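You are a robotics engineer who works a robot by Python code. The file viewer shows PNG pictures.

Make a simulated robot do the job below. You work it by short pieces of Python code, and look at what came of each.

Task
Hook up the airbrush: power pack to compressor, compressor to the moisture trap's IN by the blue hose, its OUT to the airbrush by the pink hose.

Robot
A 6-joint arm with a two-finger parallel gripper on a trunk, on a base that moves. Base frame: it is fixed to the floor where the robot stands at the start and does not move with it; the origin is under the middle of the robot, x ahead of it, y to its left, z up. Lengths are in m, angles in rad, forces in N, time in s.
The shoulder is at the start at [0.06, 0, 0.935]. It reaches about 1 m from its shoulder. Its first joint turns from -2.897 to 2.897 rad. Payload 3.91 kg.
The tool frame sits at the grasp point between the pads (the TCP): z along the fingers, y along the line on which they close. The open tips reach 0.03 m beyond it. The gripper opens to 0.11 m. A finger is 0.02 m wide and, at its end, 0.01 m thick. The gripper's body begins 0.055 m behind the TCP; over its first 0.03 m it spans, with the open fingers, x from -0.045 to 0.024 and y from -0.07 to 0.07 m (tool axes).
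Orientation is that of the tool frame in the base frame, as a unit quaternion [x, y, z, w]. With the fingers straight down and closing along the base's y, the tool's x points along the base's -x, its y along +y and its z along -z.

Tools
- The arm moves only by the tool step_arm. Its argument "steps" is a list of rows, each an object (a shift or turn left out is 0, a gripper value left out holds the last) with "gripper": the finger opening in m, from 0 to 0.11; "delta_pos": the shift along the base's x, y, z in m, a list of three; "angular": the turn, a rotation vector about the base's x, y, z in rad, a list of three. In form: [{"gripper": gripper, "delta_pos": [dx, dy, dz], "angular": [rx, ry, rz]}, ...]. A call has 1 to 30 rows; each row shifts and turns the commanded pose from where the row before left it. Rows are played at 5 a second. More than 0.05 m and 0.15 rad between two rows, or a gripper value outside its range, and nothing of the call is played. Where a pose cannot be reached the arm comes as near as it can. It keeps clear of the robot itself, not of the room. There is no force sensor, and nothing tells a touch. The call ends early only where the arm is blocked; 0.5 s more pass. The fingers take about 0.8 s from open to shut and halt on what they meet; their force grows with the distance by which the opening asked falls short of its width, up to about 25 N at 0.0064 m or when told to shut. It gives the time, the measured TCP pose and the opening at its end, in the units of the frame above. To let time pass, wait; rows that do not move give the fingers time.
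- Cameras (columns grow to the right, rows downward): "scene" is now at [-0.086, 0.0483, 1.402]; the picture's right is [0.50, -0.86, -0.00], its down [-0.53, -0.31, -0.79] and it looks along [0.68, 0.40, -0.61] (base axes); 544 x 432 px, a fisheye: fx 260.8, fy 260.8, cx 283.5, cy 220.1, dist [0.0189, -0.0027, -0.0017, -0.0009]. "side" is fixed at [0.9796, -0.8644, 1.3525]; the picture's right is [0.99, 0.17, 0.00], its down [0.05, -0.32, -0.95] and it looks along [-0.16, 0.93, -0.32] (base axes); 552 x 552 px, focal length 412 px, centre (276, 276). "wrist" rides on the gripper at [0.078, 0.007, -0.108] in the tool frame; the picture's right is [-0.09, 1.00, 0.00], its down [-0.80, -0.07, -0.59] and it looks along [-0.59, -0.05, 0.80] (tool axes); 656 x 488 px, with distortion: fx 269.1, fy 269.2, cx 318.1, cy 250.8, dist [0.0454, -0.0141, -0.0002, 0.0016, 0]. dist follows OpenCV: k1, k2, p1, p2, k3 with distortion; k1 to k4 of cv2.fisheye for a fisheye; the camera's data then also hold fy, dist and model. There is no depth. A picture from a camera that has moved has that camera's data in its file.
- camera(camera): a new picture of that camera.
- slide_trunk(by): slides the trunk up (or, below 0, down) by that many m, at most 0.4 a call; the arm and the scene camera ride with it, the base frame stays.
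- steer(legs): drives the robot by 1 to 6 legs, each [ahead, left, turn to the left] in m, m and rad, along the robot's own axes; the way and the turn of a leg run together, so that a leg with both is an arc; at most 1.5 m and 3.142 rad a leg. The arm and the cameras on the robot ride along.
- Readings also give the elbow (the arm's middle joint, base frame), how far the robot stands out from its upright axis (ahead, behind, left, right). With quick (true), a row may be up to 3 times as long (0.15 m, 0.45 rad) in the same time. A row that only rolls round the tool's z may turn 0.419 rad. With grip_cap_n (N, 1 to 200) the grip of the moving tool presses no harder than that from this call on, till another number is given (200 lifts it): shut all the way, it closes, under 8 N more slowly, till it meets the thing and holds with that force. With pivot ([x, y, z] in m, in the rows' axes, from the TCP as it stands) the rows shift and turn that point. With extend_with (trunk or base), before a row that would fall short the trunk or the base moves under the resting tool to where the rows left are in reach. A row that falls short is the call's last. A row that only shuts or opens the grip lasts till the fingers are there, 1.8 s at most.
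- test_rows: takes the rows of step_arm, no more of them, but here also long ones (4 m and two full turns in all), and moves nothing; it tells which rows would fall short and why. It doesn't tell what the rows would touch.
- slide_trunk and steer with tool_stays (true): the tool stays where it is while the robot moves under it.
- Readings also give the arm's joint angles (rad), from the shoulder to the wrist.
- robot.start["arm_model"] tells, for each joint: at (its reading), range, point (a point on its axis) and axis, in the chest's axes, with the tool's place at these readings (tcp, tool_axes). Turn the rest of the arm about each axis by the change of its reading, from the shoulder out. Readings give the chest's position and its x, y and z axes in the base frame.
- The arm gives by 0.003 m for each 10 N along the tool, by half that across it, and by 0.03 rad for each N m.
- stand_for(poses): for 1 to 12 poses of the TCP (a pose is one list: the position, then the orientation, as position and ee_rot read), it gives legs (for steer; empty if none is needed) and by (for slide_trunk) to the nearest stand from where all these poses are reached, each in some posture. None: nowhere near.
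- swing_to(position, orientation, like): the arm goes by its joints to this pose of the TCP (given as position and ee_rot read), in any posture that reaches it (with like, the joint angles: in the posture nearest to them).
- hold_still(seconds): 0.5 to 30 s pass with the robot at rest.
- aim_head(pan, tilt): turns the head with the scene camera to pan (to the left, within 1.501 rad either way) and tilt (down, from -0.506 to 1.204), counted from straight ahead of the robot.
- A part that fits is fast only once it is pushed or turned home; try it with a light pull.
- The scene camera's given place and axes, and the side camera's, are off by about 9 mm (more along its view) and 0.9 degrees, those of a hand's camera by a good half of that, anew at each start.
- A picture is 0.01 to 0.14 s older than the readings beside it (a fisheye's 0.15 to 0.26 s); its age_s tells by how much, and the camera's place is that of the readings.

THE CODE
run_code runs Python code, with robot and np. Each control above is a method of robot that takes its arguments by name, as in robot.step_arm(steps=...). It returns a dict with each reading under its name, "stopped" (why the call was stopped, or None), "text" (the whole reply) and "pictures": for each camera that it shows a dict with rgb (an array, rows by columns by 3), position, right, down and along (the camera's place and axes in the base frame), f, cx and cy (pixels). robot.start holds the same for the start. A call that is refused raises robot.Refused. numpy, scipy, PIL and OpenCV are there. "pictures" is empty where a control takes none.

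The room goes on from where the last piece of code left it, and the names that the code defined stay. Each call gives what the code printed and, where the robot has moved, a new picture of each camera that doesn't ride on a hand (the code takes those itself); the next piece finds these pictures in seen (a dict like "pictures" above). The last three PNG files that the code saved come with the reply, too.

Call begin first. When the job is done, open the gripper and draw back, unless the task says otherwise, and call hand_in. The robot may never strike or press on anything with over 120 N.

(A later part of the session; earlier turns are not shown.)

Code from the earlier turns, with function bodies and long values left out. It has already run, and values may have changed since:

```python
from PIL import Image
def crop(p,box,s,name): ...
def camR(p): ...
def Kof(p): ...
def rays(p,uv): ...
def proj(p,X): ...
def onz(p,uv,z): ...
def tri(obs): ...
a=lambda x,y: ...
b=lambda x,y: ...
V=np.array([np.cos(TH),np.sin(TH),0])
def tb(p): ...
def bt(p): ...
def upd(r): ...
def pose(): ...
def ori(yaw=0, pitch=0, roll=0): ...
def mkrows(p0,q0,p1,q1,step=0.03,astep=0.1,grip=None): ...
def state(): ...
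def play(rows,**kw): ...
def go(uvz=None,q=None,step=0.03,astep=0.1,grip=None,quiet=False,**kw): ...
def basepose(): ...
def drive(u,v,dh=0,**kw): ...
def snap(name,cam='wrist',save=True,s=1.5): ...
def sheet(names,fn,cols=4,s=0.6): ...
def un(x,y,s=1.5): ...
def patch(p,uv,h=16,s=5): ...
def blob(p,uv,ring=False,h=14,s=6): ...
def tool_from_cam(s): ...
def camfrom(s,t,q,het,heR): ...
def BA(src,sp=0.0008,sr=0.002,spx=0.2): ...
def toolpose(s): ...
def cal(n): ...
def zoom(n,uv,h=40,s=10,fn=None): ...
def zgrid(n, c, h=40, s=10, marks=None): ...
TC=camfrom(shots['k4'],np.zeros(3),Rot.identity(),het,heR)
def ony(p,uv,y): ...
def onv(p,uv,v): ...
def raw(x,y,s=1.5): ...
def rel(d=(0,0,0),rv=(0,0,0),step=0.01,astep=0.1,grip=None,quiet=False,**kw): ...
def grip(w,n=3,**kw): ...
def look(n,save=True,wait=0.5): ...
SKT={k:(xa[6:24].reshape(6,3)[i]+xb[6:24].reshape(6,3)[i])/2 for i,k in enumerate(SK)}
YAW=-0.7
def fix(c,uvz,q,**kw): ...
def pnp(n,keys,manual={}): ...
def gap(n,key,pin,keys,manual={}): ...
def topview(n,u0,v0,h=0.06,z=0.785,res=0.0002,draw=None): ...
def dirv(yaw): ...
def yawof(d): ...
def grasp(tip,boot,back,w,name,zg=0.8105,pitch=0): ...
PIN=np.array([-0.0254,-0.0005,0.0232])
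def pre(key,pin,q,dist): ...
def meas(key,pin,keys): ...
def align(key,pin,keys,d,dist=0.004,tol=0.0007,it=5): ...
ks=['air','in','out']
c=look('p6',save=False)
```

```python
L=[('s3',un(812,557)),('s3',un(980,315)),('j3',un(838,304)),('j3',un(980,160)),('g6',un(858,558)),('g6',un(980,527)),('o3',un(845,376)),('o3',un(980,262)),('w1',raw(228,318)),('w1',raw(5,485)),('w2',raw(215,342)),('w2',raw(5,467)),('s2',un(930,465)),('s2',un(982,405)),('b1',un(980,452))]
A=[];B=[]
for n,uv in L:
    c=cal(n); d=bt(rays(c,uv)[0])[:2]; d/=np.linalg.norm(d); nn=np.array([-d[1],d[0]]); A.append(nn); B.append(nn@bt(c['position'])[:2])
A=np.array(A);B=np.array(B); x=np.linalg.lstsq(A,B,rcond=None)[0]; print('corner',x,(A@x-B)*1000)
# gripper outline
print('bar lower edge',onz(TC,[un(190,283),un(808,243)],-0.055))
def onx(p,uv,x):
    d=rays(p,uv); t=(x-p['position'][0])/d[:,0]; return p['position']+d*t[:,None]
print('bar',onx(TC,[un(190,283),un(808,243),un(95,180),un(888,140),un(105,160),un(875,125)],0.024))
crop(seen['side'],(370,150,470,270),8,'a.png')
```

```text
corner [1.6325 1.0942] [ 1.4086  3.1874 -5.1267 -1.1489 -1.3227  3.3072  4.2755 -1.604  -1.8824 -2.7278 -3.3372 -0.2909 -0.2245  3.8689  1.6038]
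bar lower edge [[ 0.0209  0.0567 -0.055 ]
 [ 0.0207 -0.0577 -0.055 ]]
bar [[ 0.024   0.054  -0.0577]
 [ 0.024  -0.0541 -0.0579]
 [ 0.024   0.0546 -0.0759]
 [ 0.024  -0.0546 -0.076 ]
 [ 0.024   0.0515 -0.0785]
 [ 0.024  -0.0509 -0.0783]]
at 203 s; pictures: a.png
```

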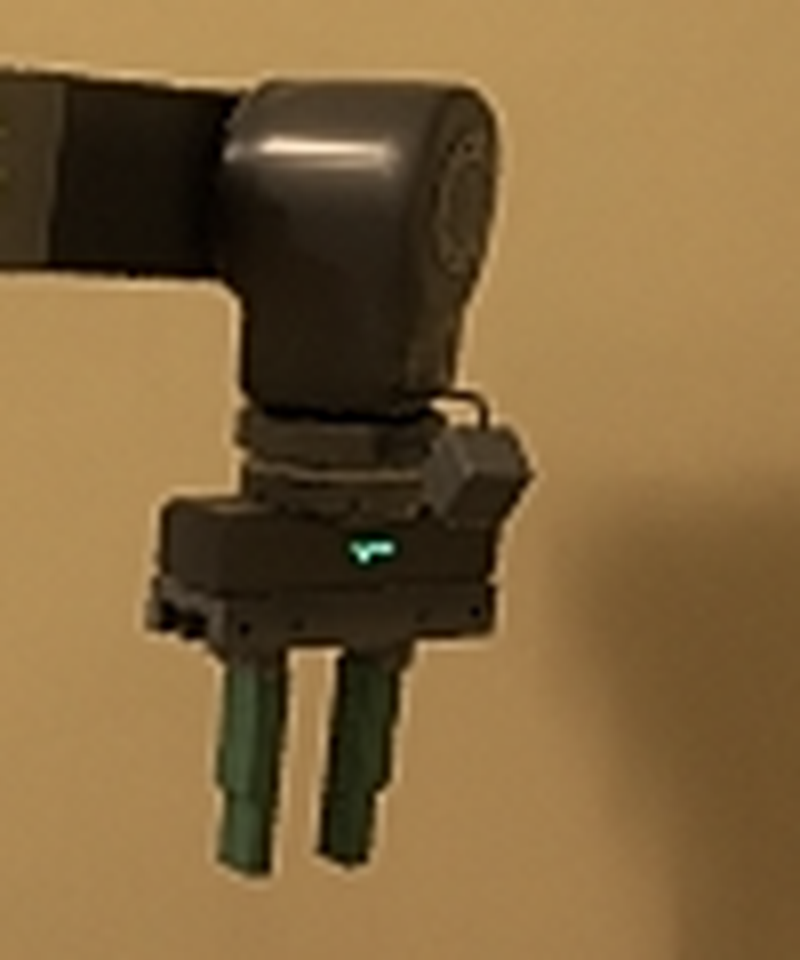

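```python
go([0.78,0.70,1.08],ori(0,0),astep=0.12)
r=upd(robot.slide_trunk(by=0.02))
drive(0.73,0.225)
go([0.88,0.76,0.90],ori(0,15))
c=look('r1')
for k in ['air','in','out','ab']:
    uv0=proj(c,SKT[k])[0]; print(k,uv0,blob(c,uv0))
```

```text
t 205.4 uvz [0.7792 0.701  1.0814] w 0.0302 -x [-0.0031  1.      0.0019] z [-0.0035  0.0019 -1.    ] J [-0.07, 0.574, 0.0, 1.395, 0.003, 1.171, 0.059] stop None
base (array([0.7294, 0.2236]), 0.0) None [0.615, 0.28, 0.28, 0.28]
t 209.9 uvz [0.8784 0.7594 0.9005] w 0.0302 -x [0.0025 0.9651 0.2617] z [ 0.0001  0.2617 -0.9651] J [0.201, 0.84, 0.0, 1.698, 0.157, 0.347, -0.337] stop None
r1 tool [0.8784 0.7592 0.901 ] -x [0.0009 0.9656 0.2599] y [-1.      0.0004  0.0018] w 0.0302
air [392.2473 229.5884] (array([392.8696, 229.6914]), np.float64(61.666666666666664))
in [297.9638 236.2787] (array([290.4675, 236.7013]), np.float64(326.55555555555554))
out [239.7014 240.335 ] (array([239.8632, 240.5589]), np.float64(62.583333333333336))
ab [145.818  246.8605] (array([145.7242, 246.9721]), np.float64(54.638888888888886))
at 210 s; pictures: scene, side, r1.png
```

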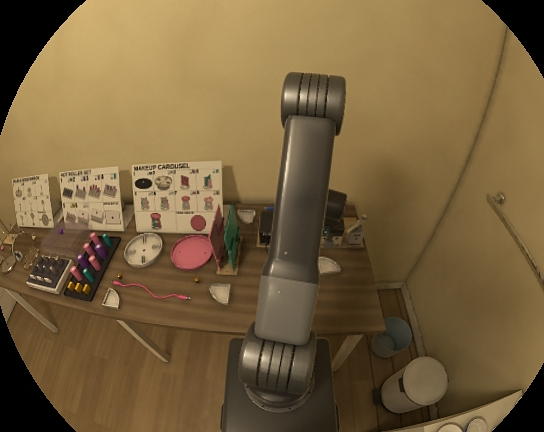

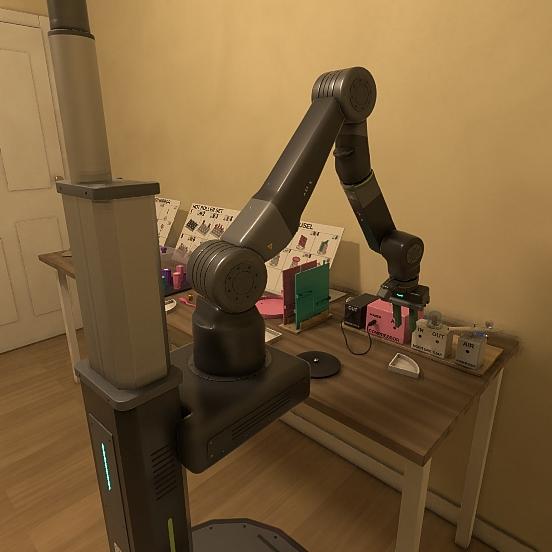

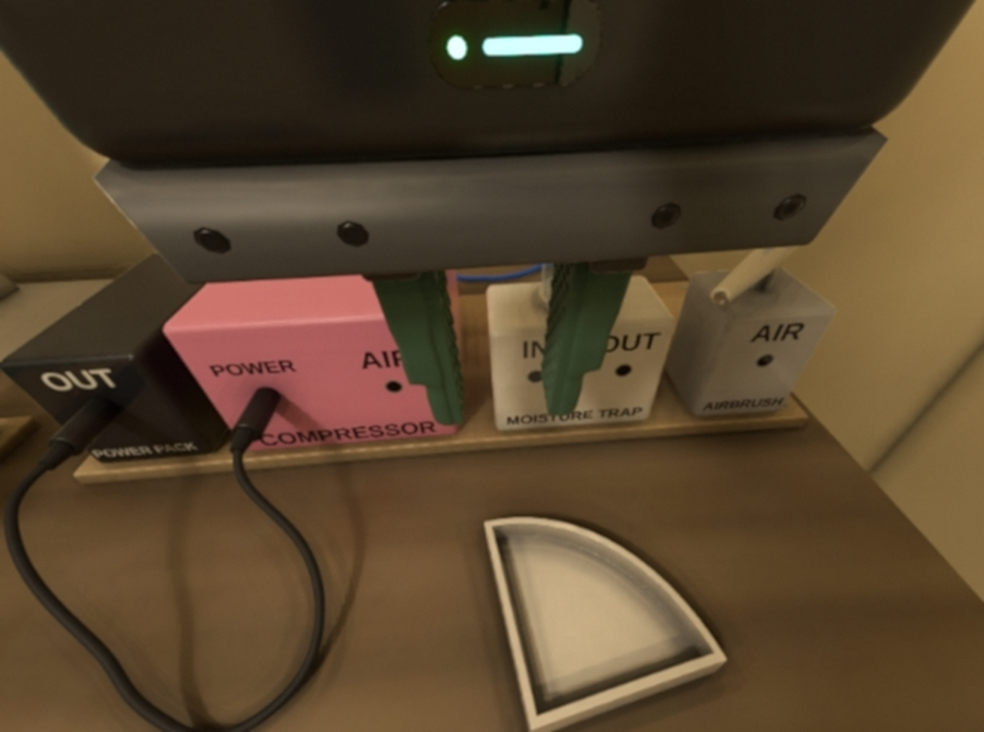

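```python
qb=ori(89.3,0,-13); print(bt(qb.as_matrix()[:,2]))
go([0.80,0.78,1.0],ori(20,0),grip=0.024)
go([0.70,0.98,0.98],qb,astep=0.1)
go([0.685,1.025,0.90],qb,step=0.015)
c=look('b3')
Image.fromarray(topview('b3',0.69,1.05,0.06,0.787)).save('a.png')
```

```text
[ 0.0027  0.2249 -0.9744]
t 212.5 uvz [0.8034 0.7805 0.9976] w 0.0239 -x [-0.3452  0.9385  0.0016] z [ 0.0006  0.0019 -1.    ] J [0.021, 0.71, 0.0, 1.525, -0.002, 0.902, -0.37] stop None
t 215.5 uvz [0.6974 0.9787 0.9796] w 0.0239 -x [-0.9999  0.0104 -0.0006] z [ 0.0029  0.2244 -0.9745] J [-0.148, 1.011, 0.0, 0.995, -0.045, 0.911, -1.386] stop None
t 217.4 uvz [0.6861 1.0262 0.9012] w 0.0239 -x [-0.9999  0.0128  0.0003] z [ 0.0026  0.2264 -0.974 ] J [-0.154, 1.222, 0.0, 0.794, -0.047, 0.901, -1.377] stop None
b3 tool [0.6857 1.0252 0.9003] -x [-0.9999  0.0125 -0.0006] y [-0.012  -0.9741 -0.2259] w 0.0239
at 218 s; pictures: scene, side, b3.png, a.png
```

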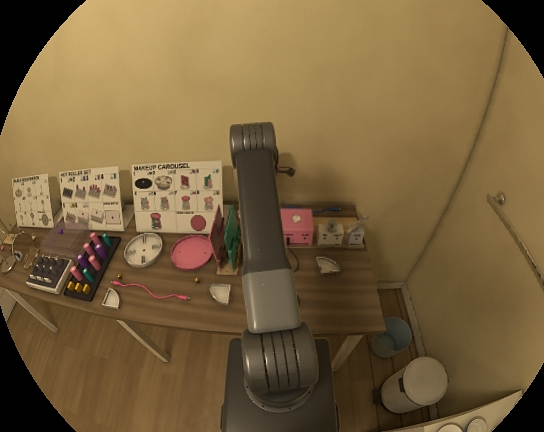

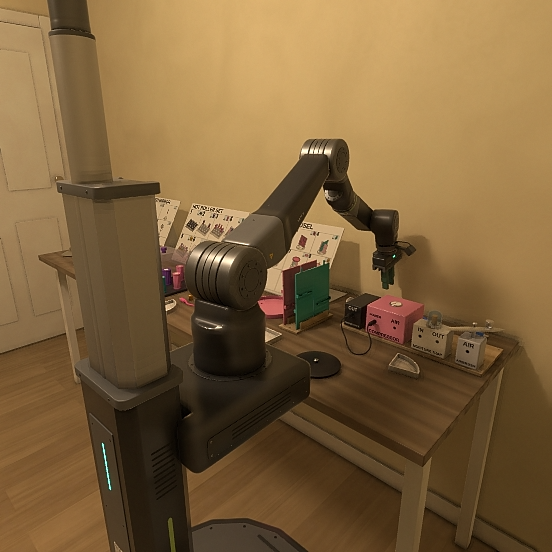

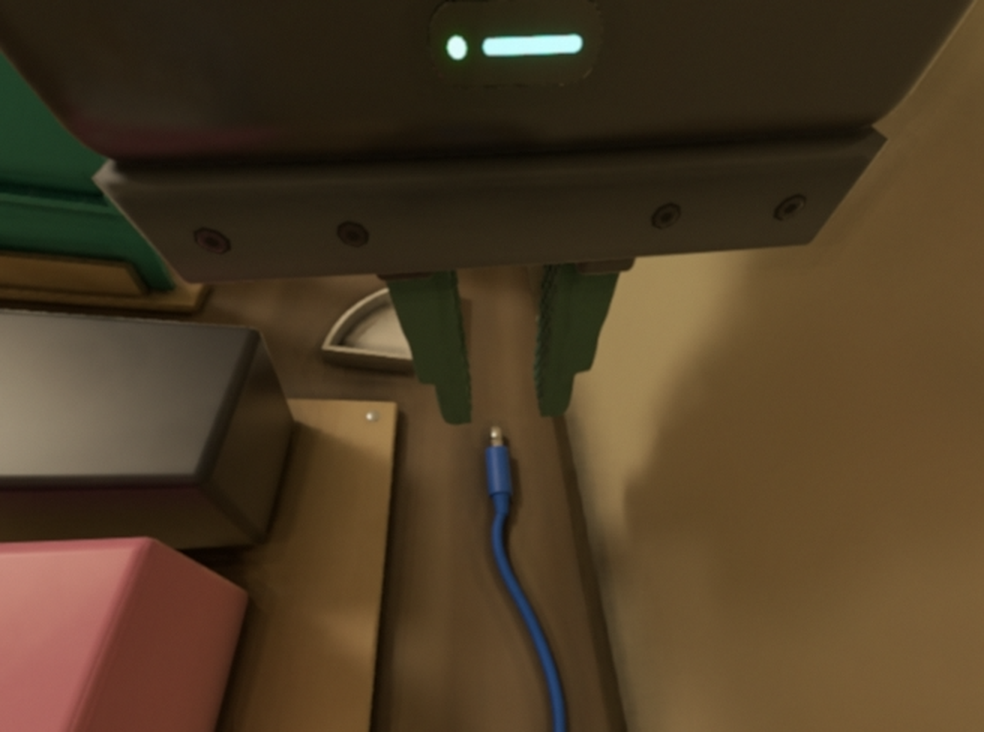

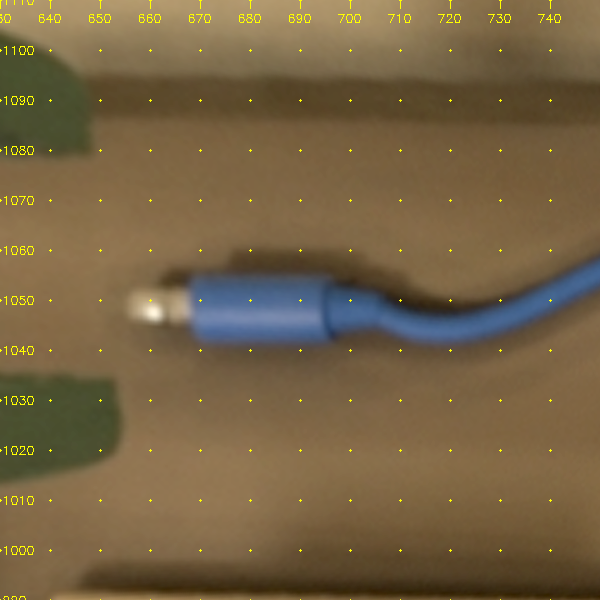

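```python
qb=ori(89.3,0,-10); zt=bt(qb.as_matrix()[:,2])
G=np.array([0.6845,1.0485,0.7865])-0.0265*zt; print(G)
go(G-0.03*zt,qb,step=0.012,grip=0.021)
c=look('b4',save=False)
fix(c,G-0.012*zt,qb,step=0.005)
c=look('b5')
Image.fromarray(topview('b5',0.69,1.05,0.05,0.7865)).save('a.png')
```

```text
[0.6844 1.0439 0.8126]
t 219.6 uvz [0.6853 1.0385 0.8411] w 0.021 -x [-0.9999  0.0113 -0.0022] z [ 0.0041  0.1714 -0.9852] J [-0.15, 1.361, 0.0, 0.654, -0.038, 0.953, -1.386] stop None
b4 tool [0.6846 1.0378 0.8422] -x [-0.9999  0.0107 -0.0026] y [-0.0101 -0.9848 -0.1731] w 0.021
fix [-0.0002  0.004  -0.0178] [ 0.0317  0.1477 -0.0843]
t 221.3 uvz [0.6839 1.0425 0.8233] w 0.021 -x [-0.9999  0.0114 -0.0035] z [ 0.0054  0.1739 -0.9848] J [-0.152, 1.398, 0.0, 0.627, -0.038, 0.942, -1.386] stop None
b5 tool [0.6844 1.0411 0.8235] -x [-0.9999  0.0123 -0.0035] y [-0.0115 -0.9849 -0.1725] w 0.021
at 222 s; pictures: scene, side, b5.png, a.png
```

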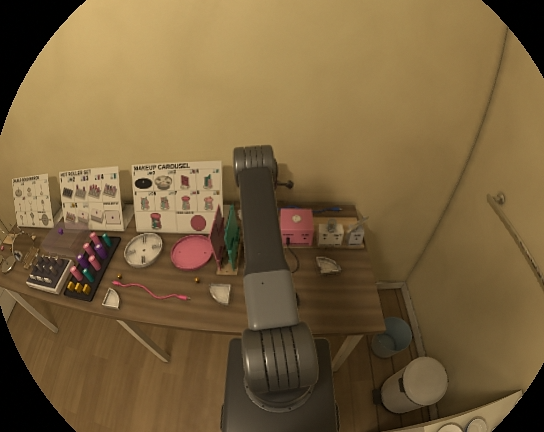

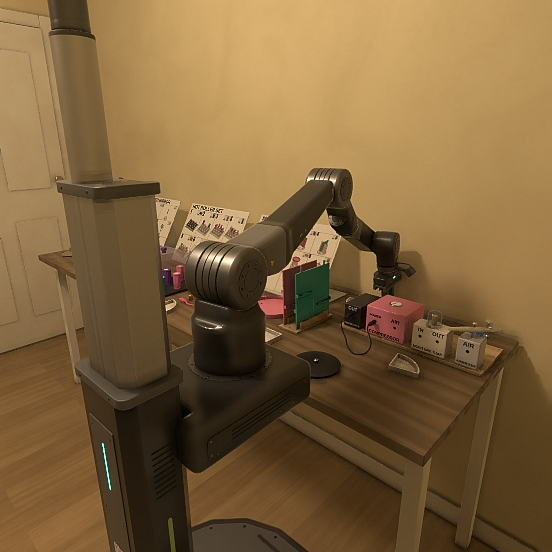

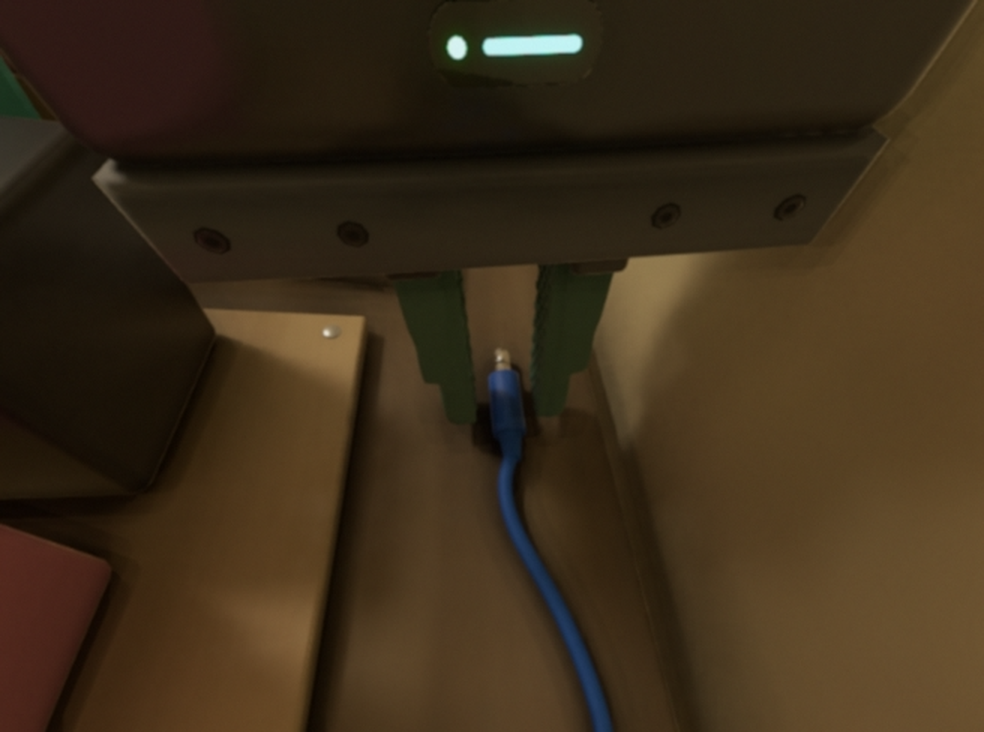

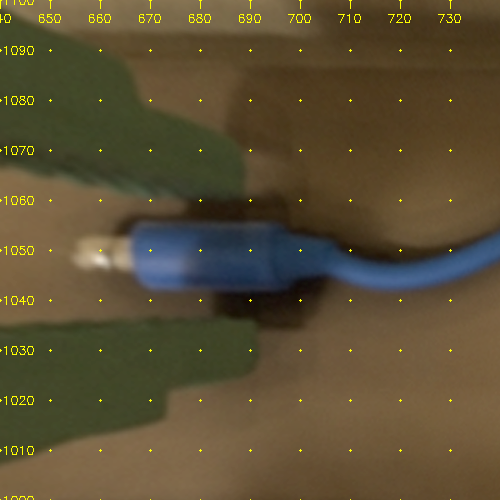

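```python
rel(G+[0,0,-0.0007]-bt(c['t']),step=0.003)
c=look('b6',save=False)
grip(0.0,grip_cap_n=8); grip(0.0,grip_cap_n=200)
c=look('b7',save=False)
rel((0,-0.004,0.025),step=0.008)
c=look('b8')
Image.fromarray(np.hstack([zgrid(n,(322,230),50,6) for n in ['b6','b7','b8']])).save('a.png')
```

```text
t 222.9 uvz [0.6843 1.0454 0.8139] w 0.021 -x [-0.9999  0.0114 -0.0035] z [ 0.0054  0.1739 -0.9848] J [-0.15, 1.426, 0.0, 0.597, -0.038, 0.946, -1.388] stop None
b6 tool [0.6839 1.0439 0.8135] -x [-0.9999  0.0121 -0.0047] y [-0.0111 -0.9847 -0.1737] w 0.0208
t 225.2 uvz [0.6838 1.0453 0.813 ] w 0.0131 -x [-0.9998  0.0178 -0.0043] z [ 0.0073  0.1763 -0.9843] J [-0.152, 1.426, 0.0, 0.599, -0.04, 0.944, -1.379] stop None
t 226.1 uvz [0.6842 1.0452 0.813 ] w 0.0124 -x [-0.9998  0.0173 -0.0049] z [ 0.0078  0.1742 -0.9847] J [-0.152, 1.428, 0.0, 0.597, -0.042, 0.946, -1.379] stop None
b7 tool [0.6838 1.0444 0.8127] -x [-0.9998  0.0178 -0.0045] y [-0.0167 -0.9847 -0.1737] w 0.0124
t 228.0 uvz [0.6827 1.0407 0.837 ] w 0.0124 -x [-0.9998  0.0171 -0.003 ] z [ 0.0059  0.1737 -0.9848] J [-0.154, 1.377, 0.0, 0.632, -0.04, 0.96, -1.377] stop None
b8 tool [0.6835 1.0405 0.8373] -x [-0.9999  0.0161 -0.0049] y [-0.015  -0.9849 -0.1724] w 0.0124
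at 229 s; pictures: scene, side, b8.png, a.png
```

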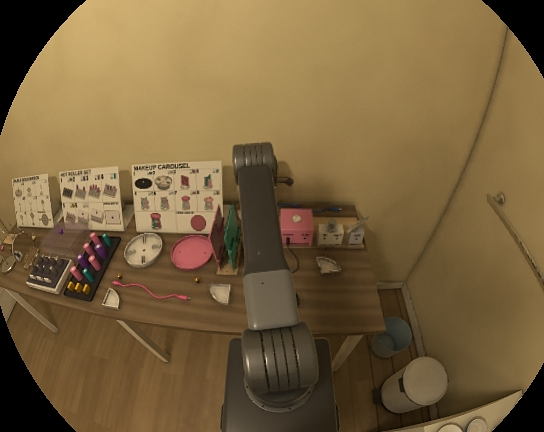

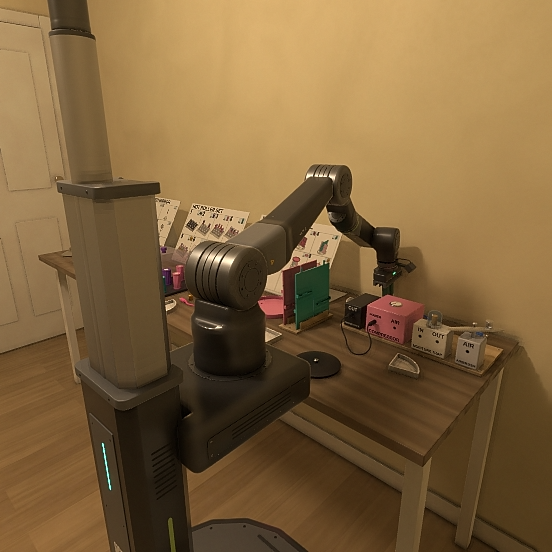

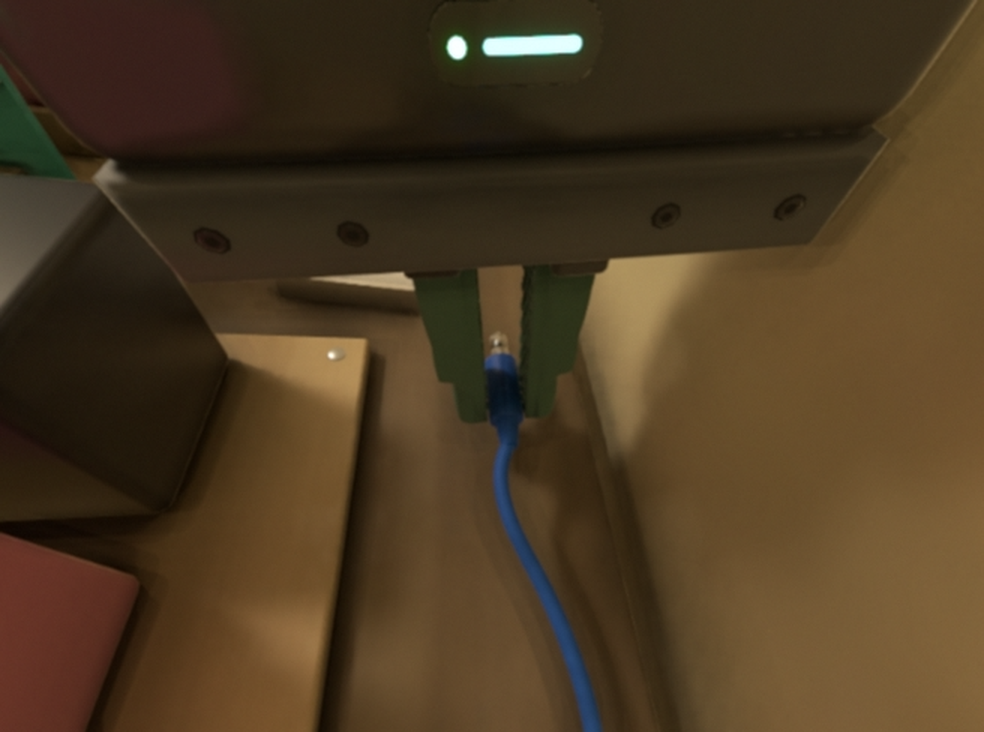

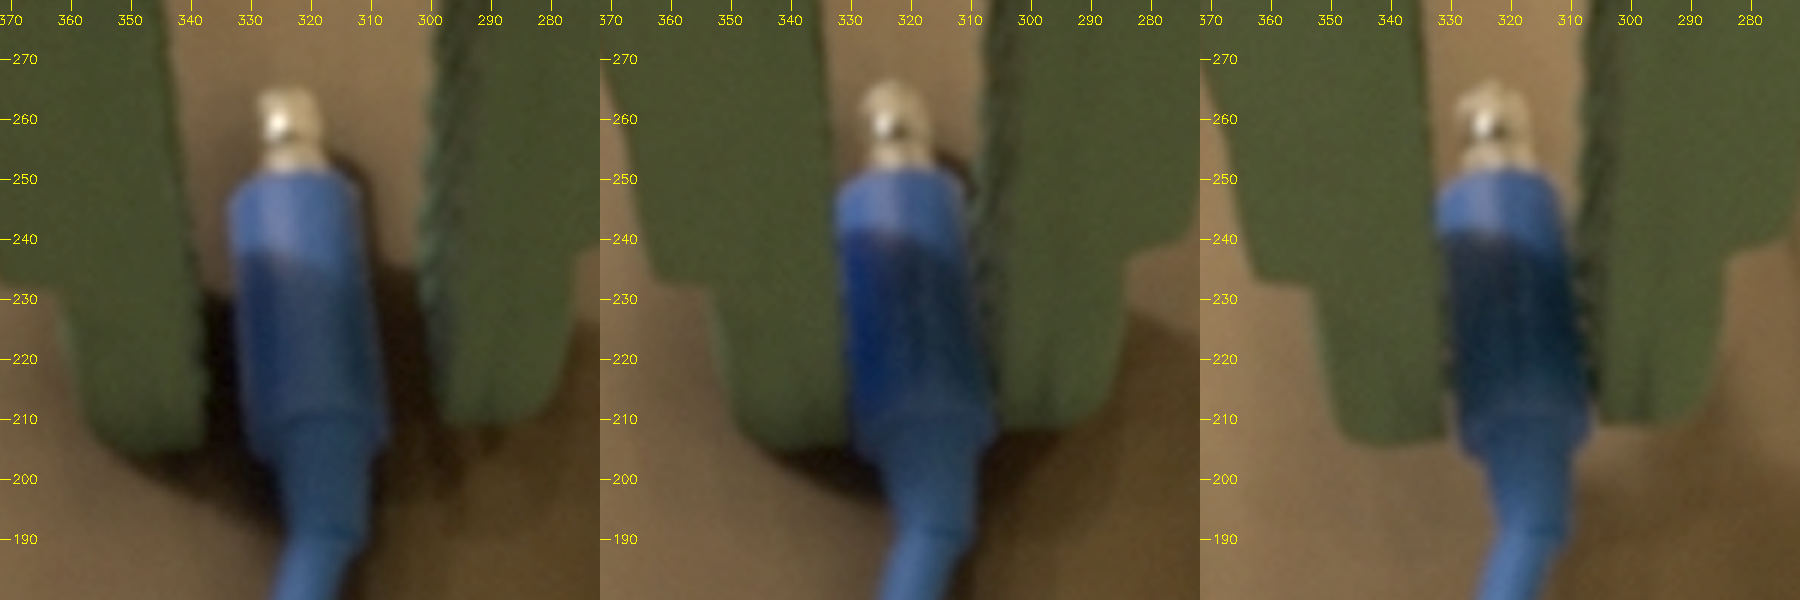

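```python
rel((0.01,-0.015,0.10),step=0.015)
rel((0.04,-0.015,0.15),step=0.02)
look('b9')
p0,q0=pose(); q1=ori(89.3,0,-25)
print(robot.test_rows(steps=mkrows(p0,q0,tb([0.73,1.0,1.29]),q1,1,3))['text'])
go([0.73,1.0,1.29],q1,step=0.02)
look('b10',wait=1.5)
```

```text
t 230.4 uvz [0.6957 1.0247 0.9377] w 0.0124 -x [-0.9998  0.0171 -0.003 ] z [ 0.0059  0.1737 -0.9848] J [-0.141, 1.189, 0.0, 0.738, -0.037, 1.044, -1.395] stop None
t 232.4 uvz [0.7341 1.0117 1.09  ] w 0.0124 -x [-0.9998  0.0171 -0.003 ] z [ 0.0059  0.1737 -0.9848] J [-0.087, 0.997, 0.0, 0.684, -0.023, 1.288, -1.459] stop None
b9 tool [0.733  1.0107 1.0893] -x [-0.9998  0.0178 -0.0037] y [-0.0169 -0.9849 -0.1725] w 0.0124
every row is in reach
t 236.0 uvz [0.7297 1.0019 1.2887] w 0.0124 -x [-0.9999  0.0102  0.0019] z [ 0.0026  0.4238 -0.9057] J [-0.099, 0.768, 0.0, 0.597, -0.044, 1.34, -1.459] stop None
b10 tool [0.7295 1.0013 1.2883] -x [-0.9999  0.0098  0.0032] y [-0.0102 -0.9068 -0.4213] w 0.0124
at 237 s; pictures: scene, side, b9.png, b10.png
```

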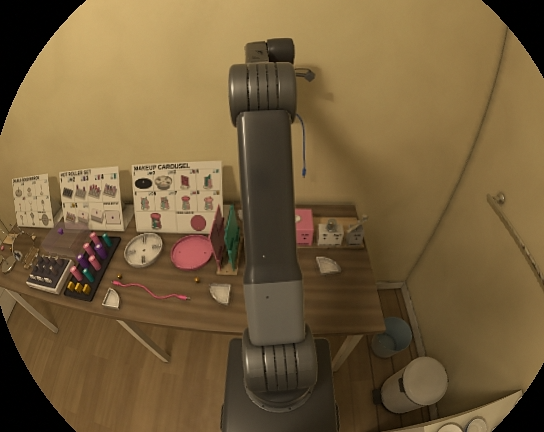

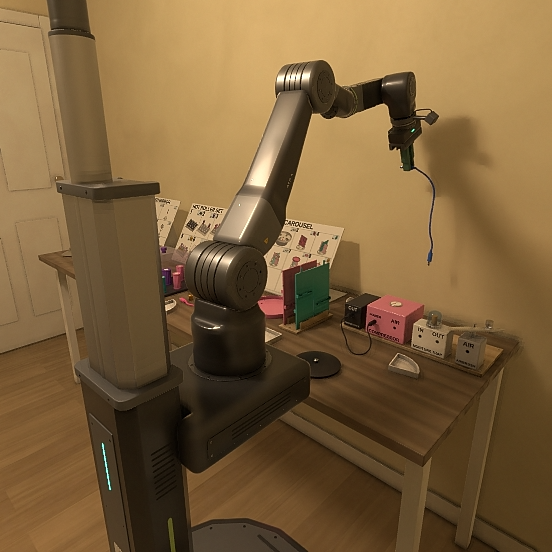

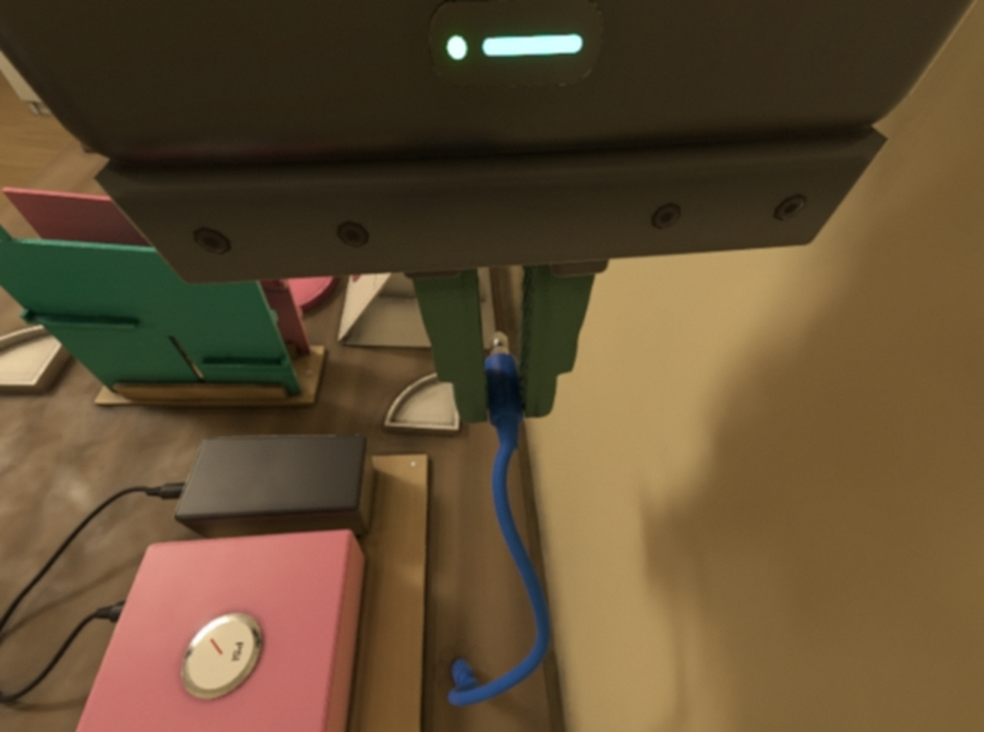

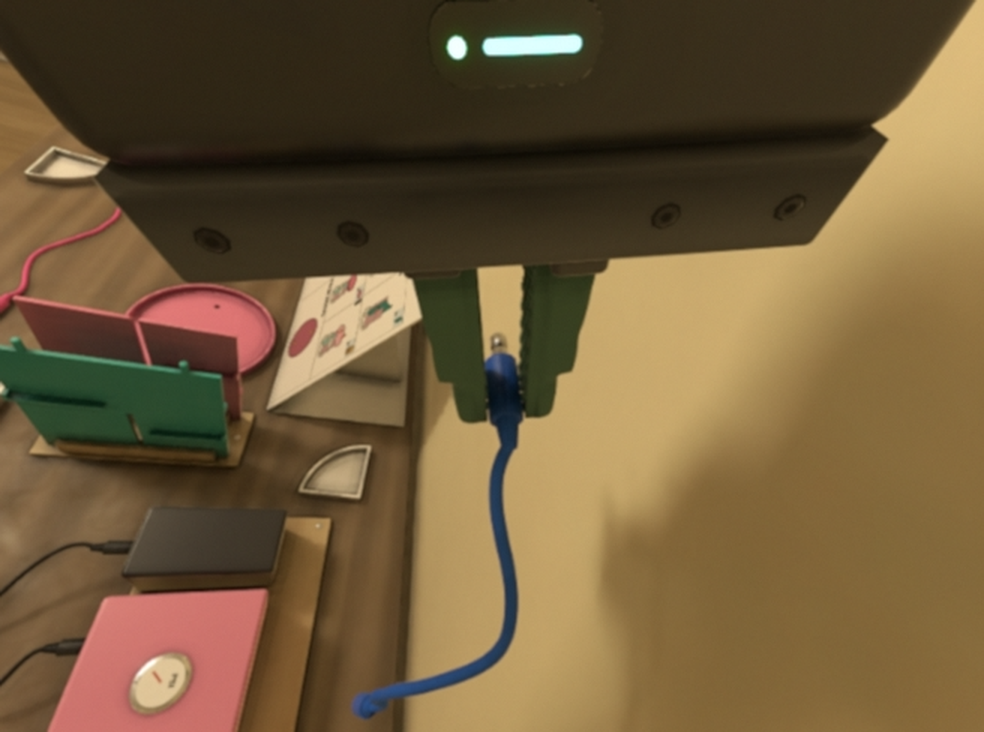

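```python
X,e=tri([(cal('b10'),un(362,708)),(seen['side'],(429,266))]); print(bt(X),e)
go([0.76,0.80,1.29],ori(85,0,-8),step=0.02)
go([0.90,0.60,1.20],ori(70,0,0),step=0.02)
look('b11',wait=2)
```

```text
[0.8218 1.0186 0.9732] [array([1.3, 4.8]), array([1.6, 0. ])]
t 240.1 uvz [0.7599 0.7995 1.2914] w 0.0124 -x [-0.9961  0.0881  0.0042] z [ 0.0088  0.1462 -0.9892] J [-0.072, 0.393, 0.0, 1.119, -0.019, 1.485, -1.41] stop None
t 243.8 uvz [0.9031 0.6    1.199 ] w 0.0124 -x [-0.9405  0.3399  0.    ] z [-0.0015 -0.0042 -1.    ] J [0.323, 0.152, 0.0, 1.66, 0.0, 1.333, -1.546] stop None
b11 tool [0.9025 0.599  1.198 ] -x [-0.9409  0.3387  0.0005] y [-0.3387 -0.9409  0.003 ] w 0.0124
at 246 s; pictures: scene, side, b11.png
```

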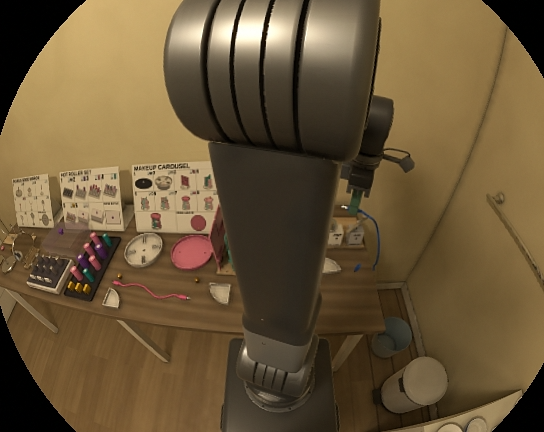

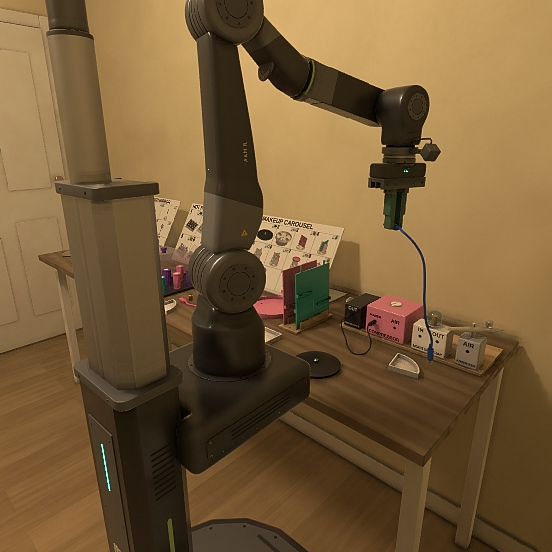

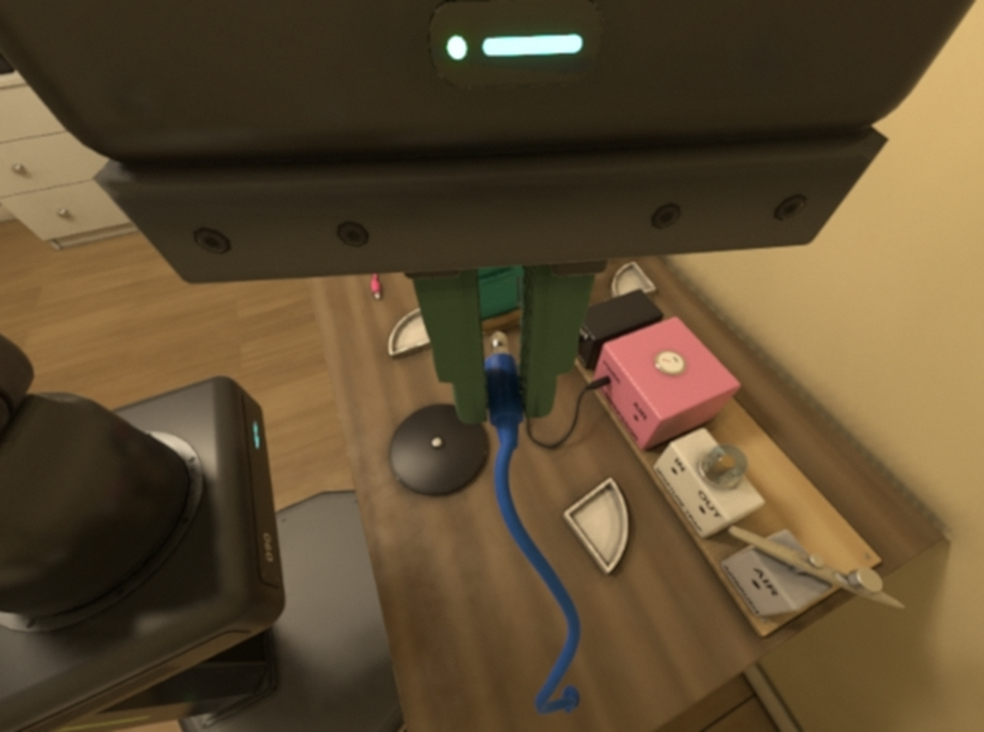

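```python
X,e=tri([(cal('b11'),un(572,700)),(seen['side'],(431,363)),(seen['scene'],(354,271))]); print(bt(X),e)
rel((-0.01,-0.02,0.781-X[2]),step=0.015)
rel((-0.05,0.005,-0.025),step=0.01)
rel((-0.04,0.02,-0.04),step=0.01)
look('b12')
```

```text
[0.9944 0.6197 0.8809] [array([-2.2, 32.9]), array([-4.8, -1.1]), array([11. ,  3.2])]
t 250.0 uvz [0.8897 0.58   1.0993] w 0.0124 -x [-0.9405  0.3399  0.    ] z [-0.0015 -0.0042 -1.    ] J [0.307, 0.229, 0.0, 1.89, 0.0, 1.026, -1.531] stop None
t 251.7 uvz [0.8395 0.5837 1.0757] w 0.0124 -x [-0.9405  0.3399  0.    ] z [-0.0015 -0.0042 -1.    ] J [0.152, 0.239, 0.0, 1.972, 0.0, 0.934, -1.374] stop None
t 253.3 uvz [0.7998 0.6023 1.0344] w 0.0124 -x [-0.9405  0.3399  0.    ] z [-0.0015 -0.0042 -1.    ] J [0.019, 0.342, 0.0, 2.005, 0.002, 0.798, -1.243] stop None
b12 tool [0.7993 0.6014 1.0331] -x [-0.9408  0.339  -0.0001] y [-0.339  -0.9408  0.0055] w 0.0124
at 254 s; pictures: scene, side, b12.png
```

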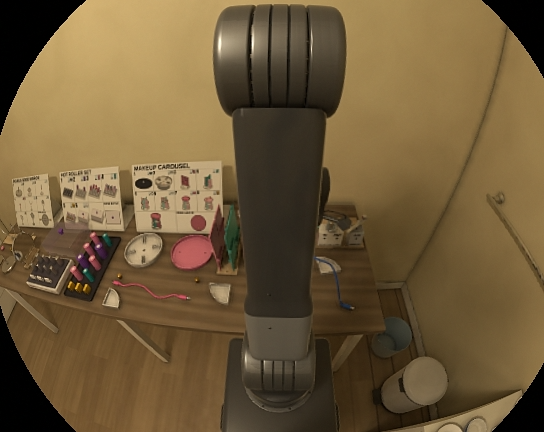

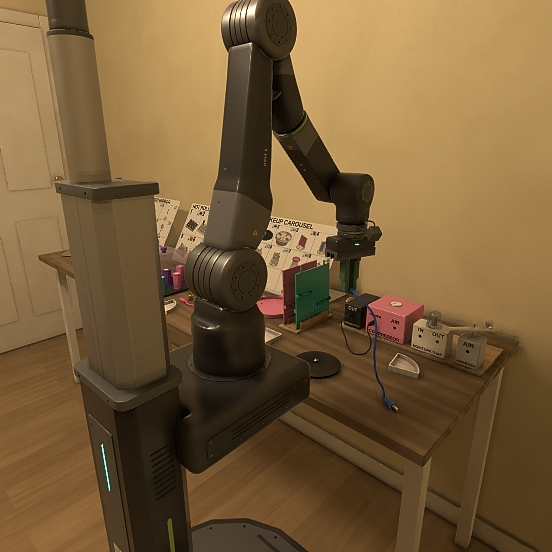

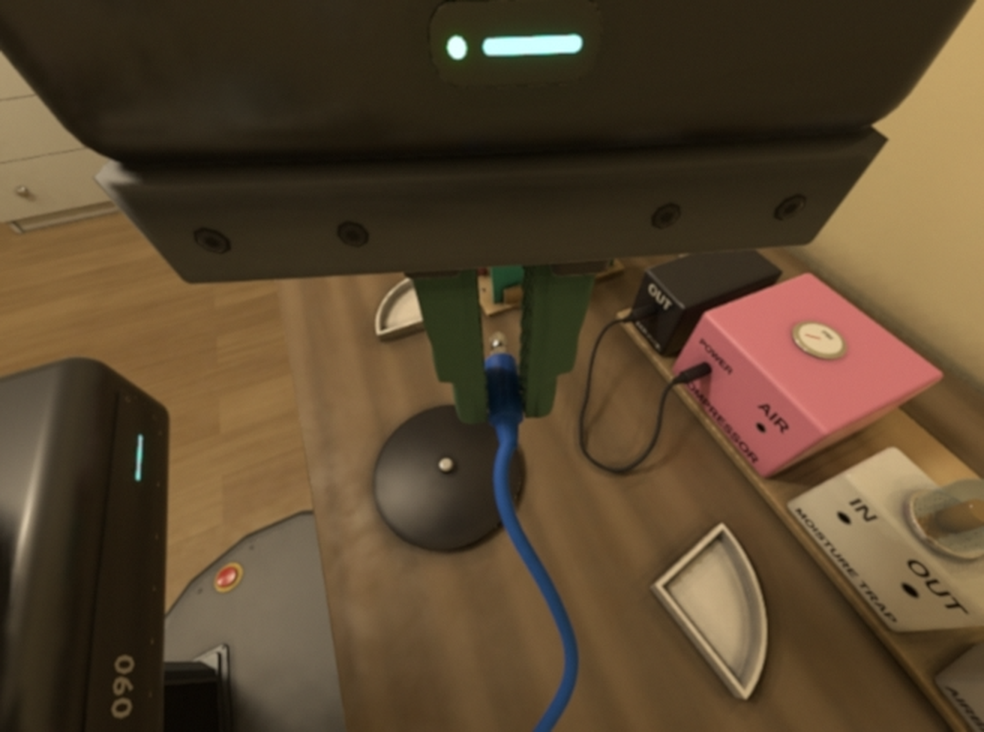

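```python
go([0.81,0.69,0.96],ori(30,0),step=0.012,astep=0.06)
go([0.822,0.755,0.875],ori(YAW,0),step=0.012,astep=0.06)
c=look('b13',save=False)
h=onz(TC,[(323.0,260.5)],0.025)[0]; PIN=h+[-0.0035,0,0]; print(PIN)
q=ori(YAW,0)
fix(c,pre('air',PIN,q,0.012),q,step=0.005)
c=look('b14'); d=gap('b14','air',PIN,['air','in','out'])
Image.fromarray(np.hstack([zgrid('b14',(322,245),50,7,proj(c,[SKT['air'],c['t']+c['Q'].apply(PIN)])),zgrid('b8',(322,245),50,7)])).save('a.png')
```

```text
t 257.2 uvz [0.8096 0.6917 0.9595] w 0.0124 -x [-0.5016  0.8651 -0.0015] z [-0.0005 -0.0019 -1.    ] J [0.04, 0.656, 0.0, 1.808, -0.002, 0.677, -0.564] stop None
t 259.4 uvz [0.8226 0.7534 0.875 ] w 0.0124 -x [0.012  0.9999 0.0027] z [-0.0008  0.0027 -1.    ] J [0.065, 0.915, 0.0, 1.63, 0.005, 0.592, -0.056] stop None
b13 tool [0.8231 0.752  0.8746] -x [0.0104 0.9999 0.0016] y [-0.9999  0.0104  0.0013] w 0.0124
[-0.0282 -0.0002  0.025 ]
fix [-0.0004  0.0267 -0.0136] [-0.0943 -0.0707 -0.1057]
t 261.6 uvz [0.8232 0.7808 0.8595] w 0.0124 -x [0.0165 0.9999 0.0008] z [ 0.0027  0.0008 -1.    ] J [0.059, 0.977, 0.0, 1.539, -0.005, 0.623, -0.037] stop None
b14 tool [0.8226 0.7804 0.8598] -x [ 0.0149  0.9999 -0.0016] y [-0.9999  0.0149 -0.0024] w 0.0124
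 pnp {'air': array([324.8, 278.9]), 'in': array([210.6, 286.8]), 'out': array([139.3, 291.8])} shift [-0.0002 -0.0006  0.0002] cost 0.62
 socket - pin tip (u,v,z) mm [ 0.0752 10.9471  1.0044]
at 262 s; pictures: scene, side, b14.png, a.png
```

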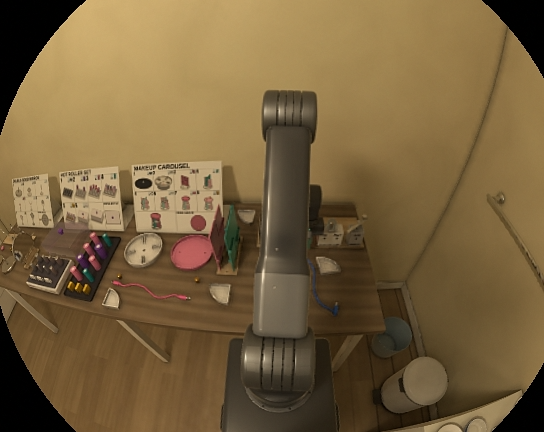

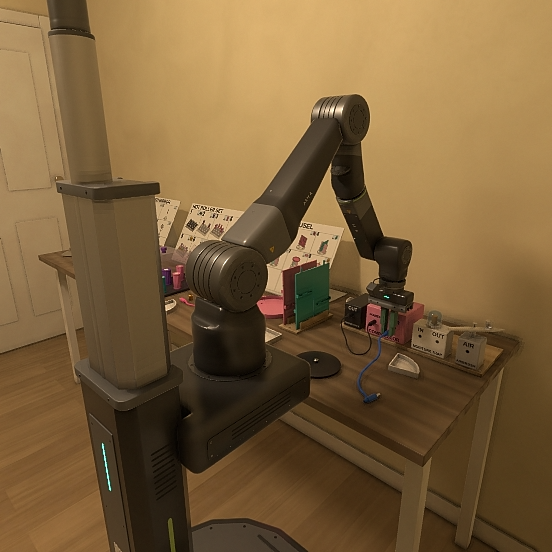

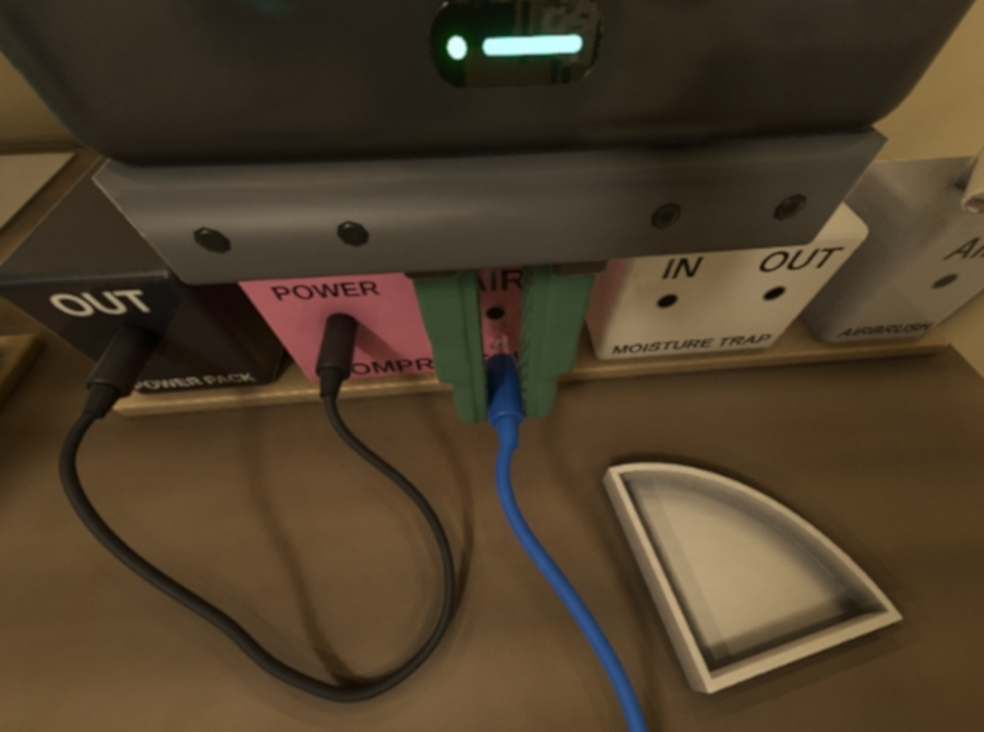

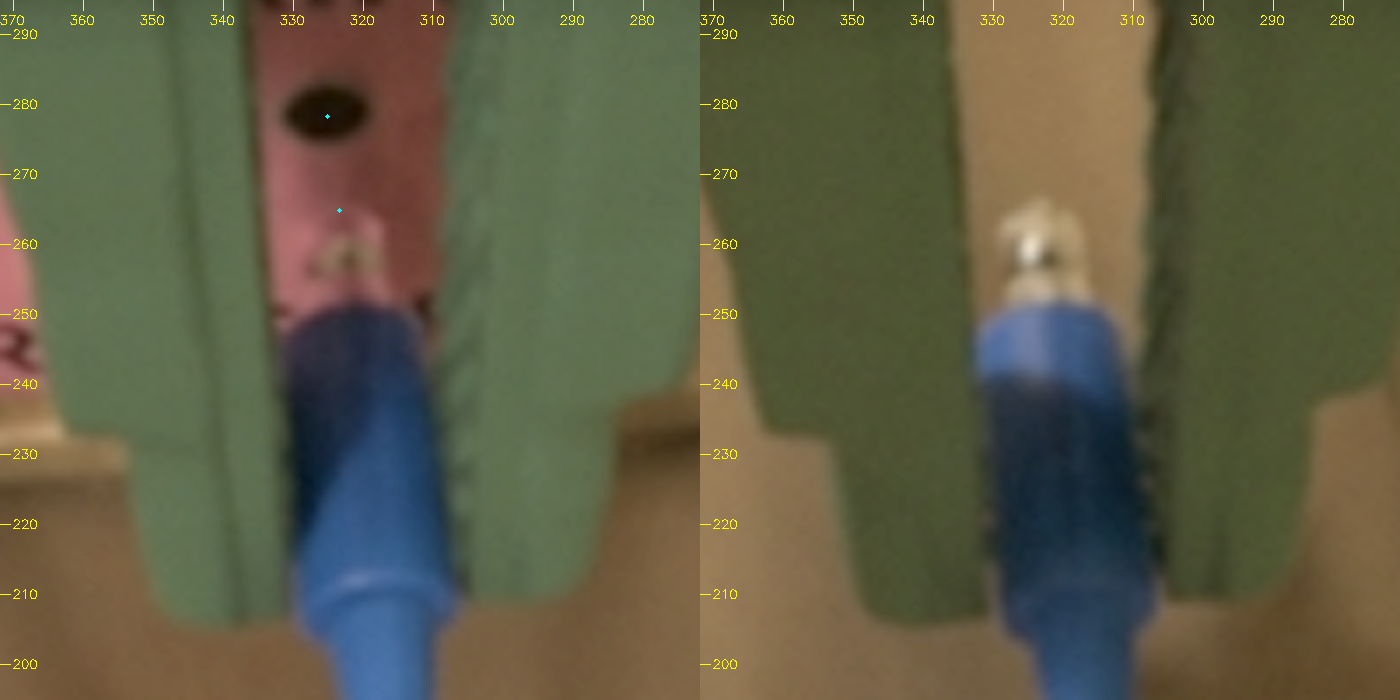

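```python
PIN=np.array([-0.0280,-0.0006,0.0250]); ks=['in','out']
d=gap('b14','air',PIN,['air','in','out'])
d,n0=align('air',PIN,ks,d)
rel((0.5*d[0],d[1]+0.004,0.5*d[2]),step=0.002,quiet=True); d,n1=meas('air',PIN,ks)
rel((0,0.004,0),step=0.002,quiet=True); d,n2=meas('air',PIN,ks)
Image.fromarray(np.hstack([zgrid(n,(322,240),42,7) for n in [n0,n1,n2]])).save('a.png')
```

```text
pnp {'air': array([324.8, 278.9]), 'in': array([210.6, 286.8]), 'out': array([139.3, 291.8])} shift [-0.0002 -0.0006  0.0002] cost 0.62
 socket - pin tip (u,v,z) mm [-0.3313 11.1394  1.003 ]
z12 tool [0.8229 0.7853 0.8622] -x [ 0.0147  0.9999 -0.0027] y [-0.9999  0.0147 -0.0031] w 0.0124
 pnp {'in': array([209.4, 278.9]), 'out': array([137.6, 284. ])} shift [ 0.     -0.0002 -0.0002] cost 0.09
 socket - pin tip (u,v,z) mm [-0.8151  5.9125 -0.949 ]
z13 tool [0.8233 0.7869 0.8625] -x [ 0.0155  0.9999 -0.0035] y [-0.9999  0.0154 -0.0029] w 0.0124
 pnp {'in': array([208.8, 276.6]), 'out': array([136.7, 281.7])} shift [-0.0003  0.0001 -0.0001] cost 0.18
 socket - pin tip (u,v,z) mm [-0.9559  4.0342 -1.2287]
z14 tool [0.8227 0.7872 0.8611] -x [ 0.0158  0.9999 -0.0019] y [-0.9999  0.0158 -0.0025] w 0.0124
 pnp {'in': array([206.1, 277.4]), 'out': array([133.4, 282.6])} shift [-0.0007  0.0003 -0.0002] cost 0.66
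 socket - pin tip (u,v,z) mm [0.1532 3.4516 0.1197]
z15 tool [0.823  0.7949 0.8613] -x [ 0.0164  0.9999 -0.0017] y [-0.9999  0.0164 -0.0032] w 0.0123
 pnp {'in': array([203.2, 269.3]), 'out': array([128.7, 274.7])} shift [-0.0004 -0.0003 -0.0005] cost 0.56
 socket - pin tip (u,v,z) mm [-0.5633 -3.6426  0.316 ]
z16 tool [0.8224 0.7983 0.861 ] -x [ 0.0174  0.9998 -0.0061] y [-0.9998  0.0173 -0.0049] w 0.0123
 pnp {'in': array([201.4, 265.2]), 'out': array([126.2, 270.7])} shift [ 0.0001 -0.0003 -0.0002] cost 0.14
 socket - pin tip (u,v,z) mm [-0.5178 -6.9271  0.3098]
at 268 s; pictures: scene, side, a.png
```

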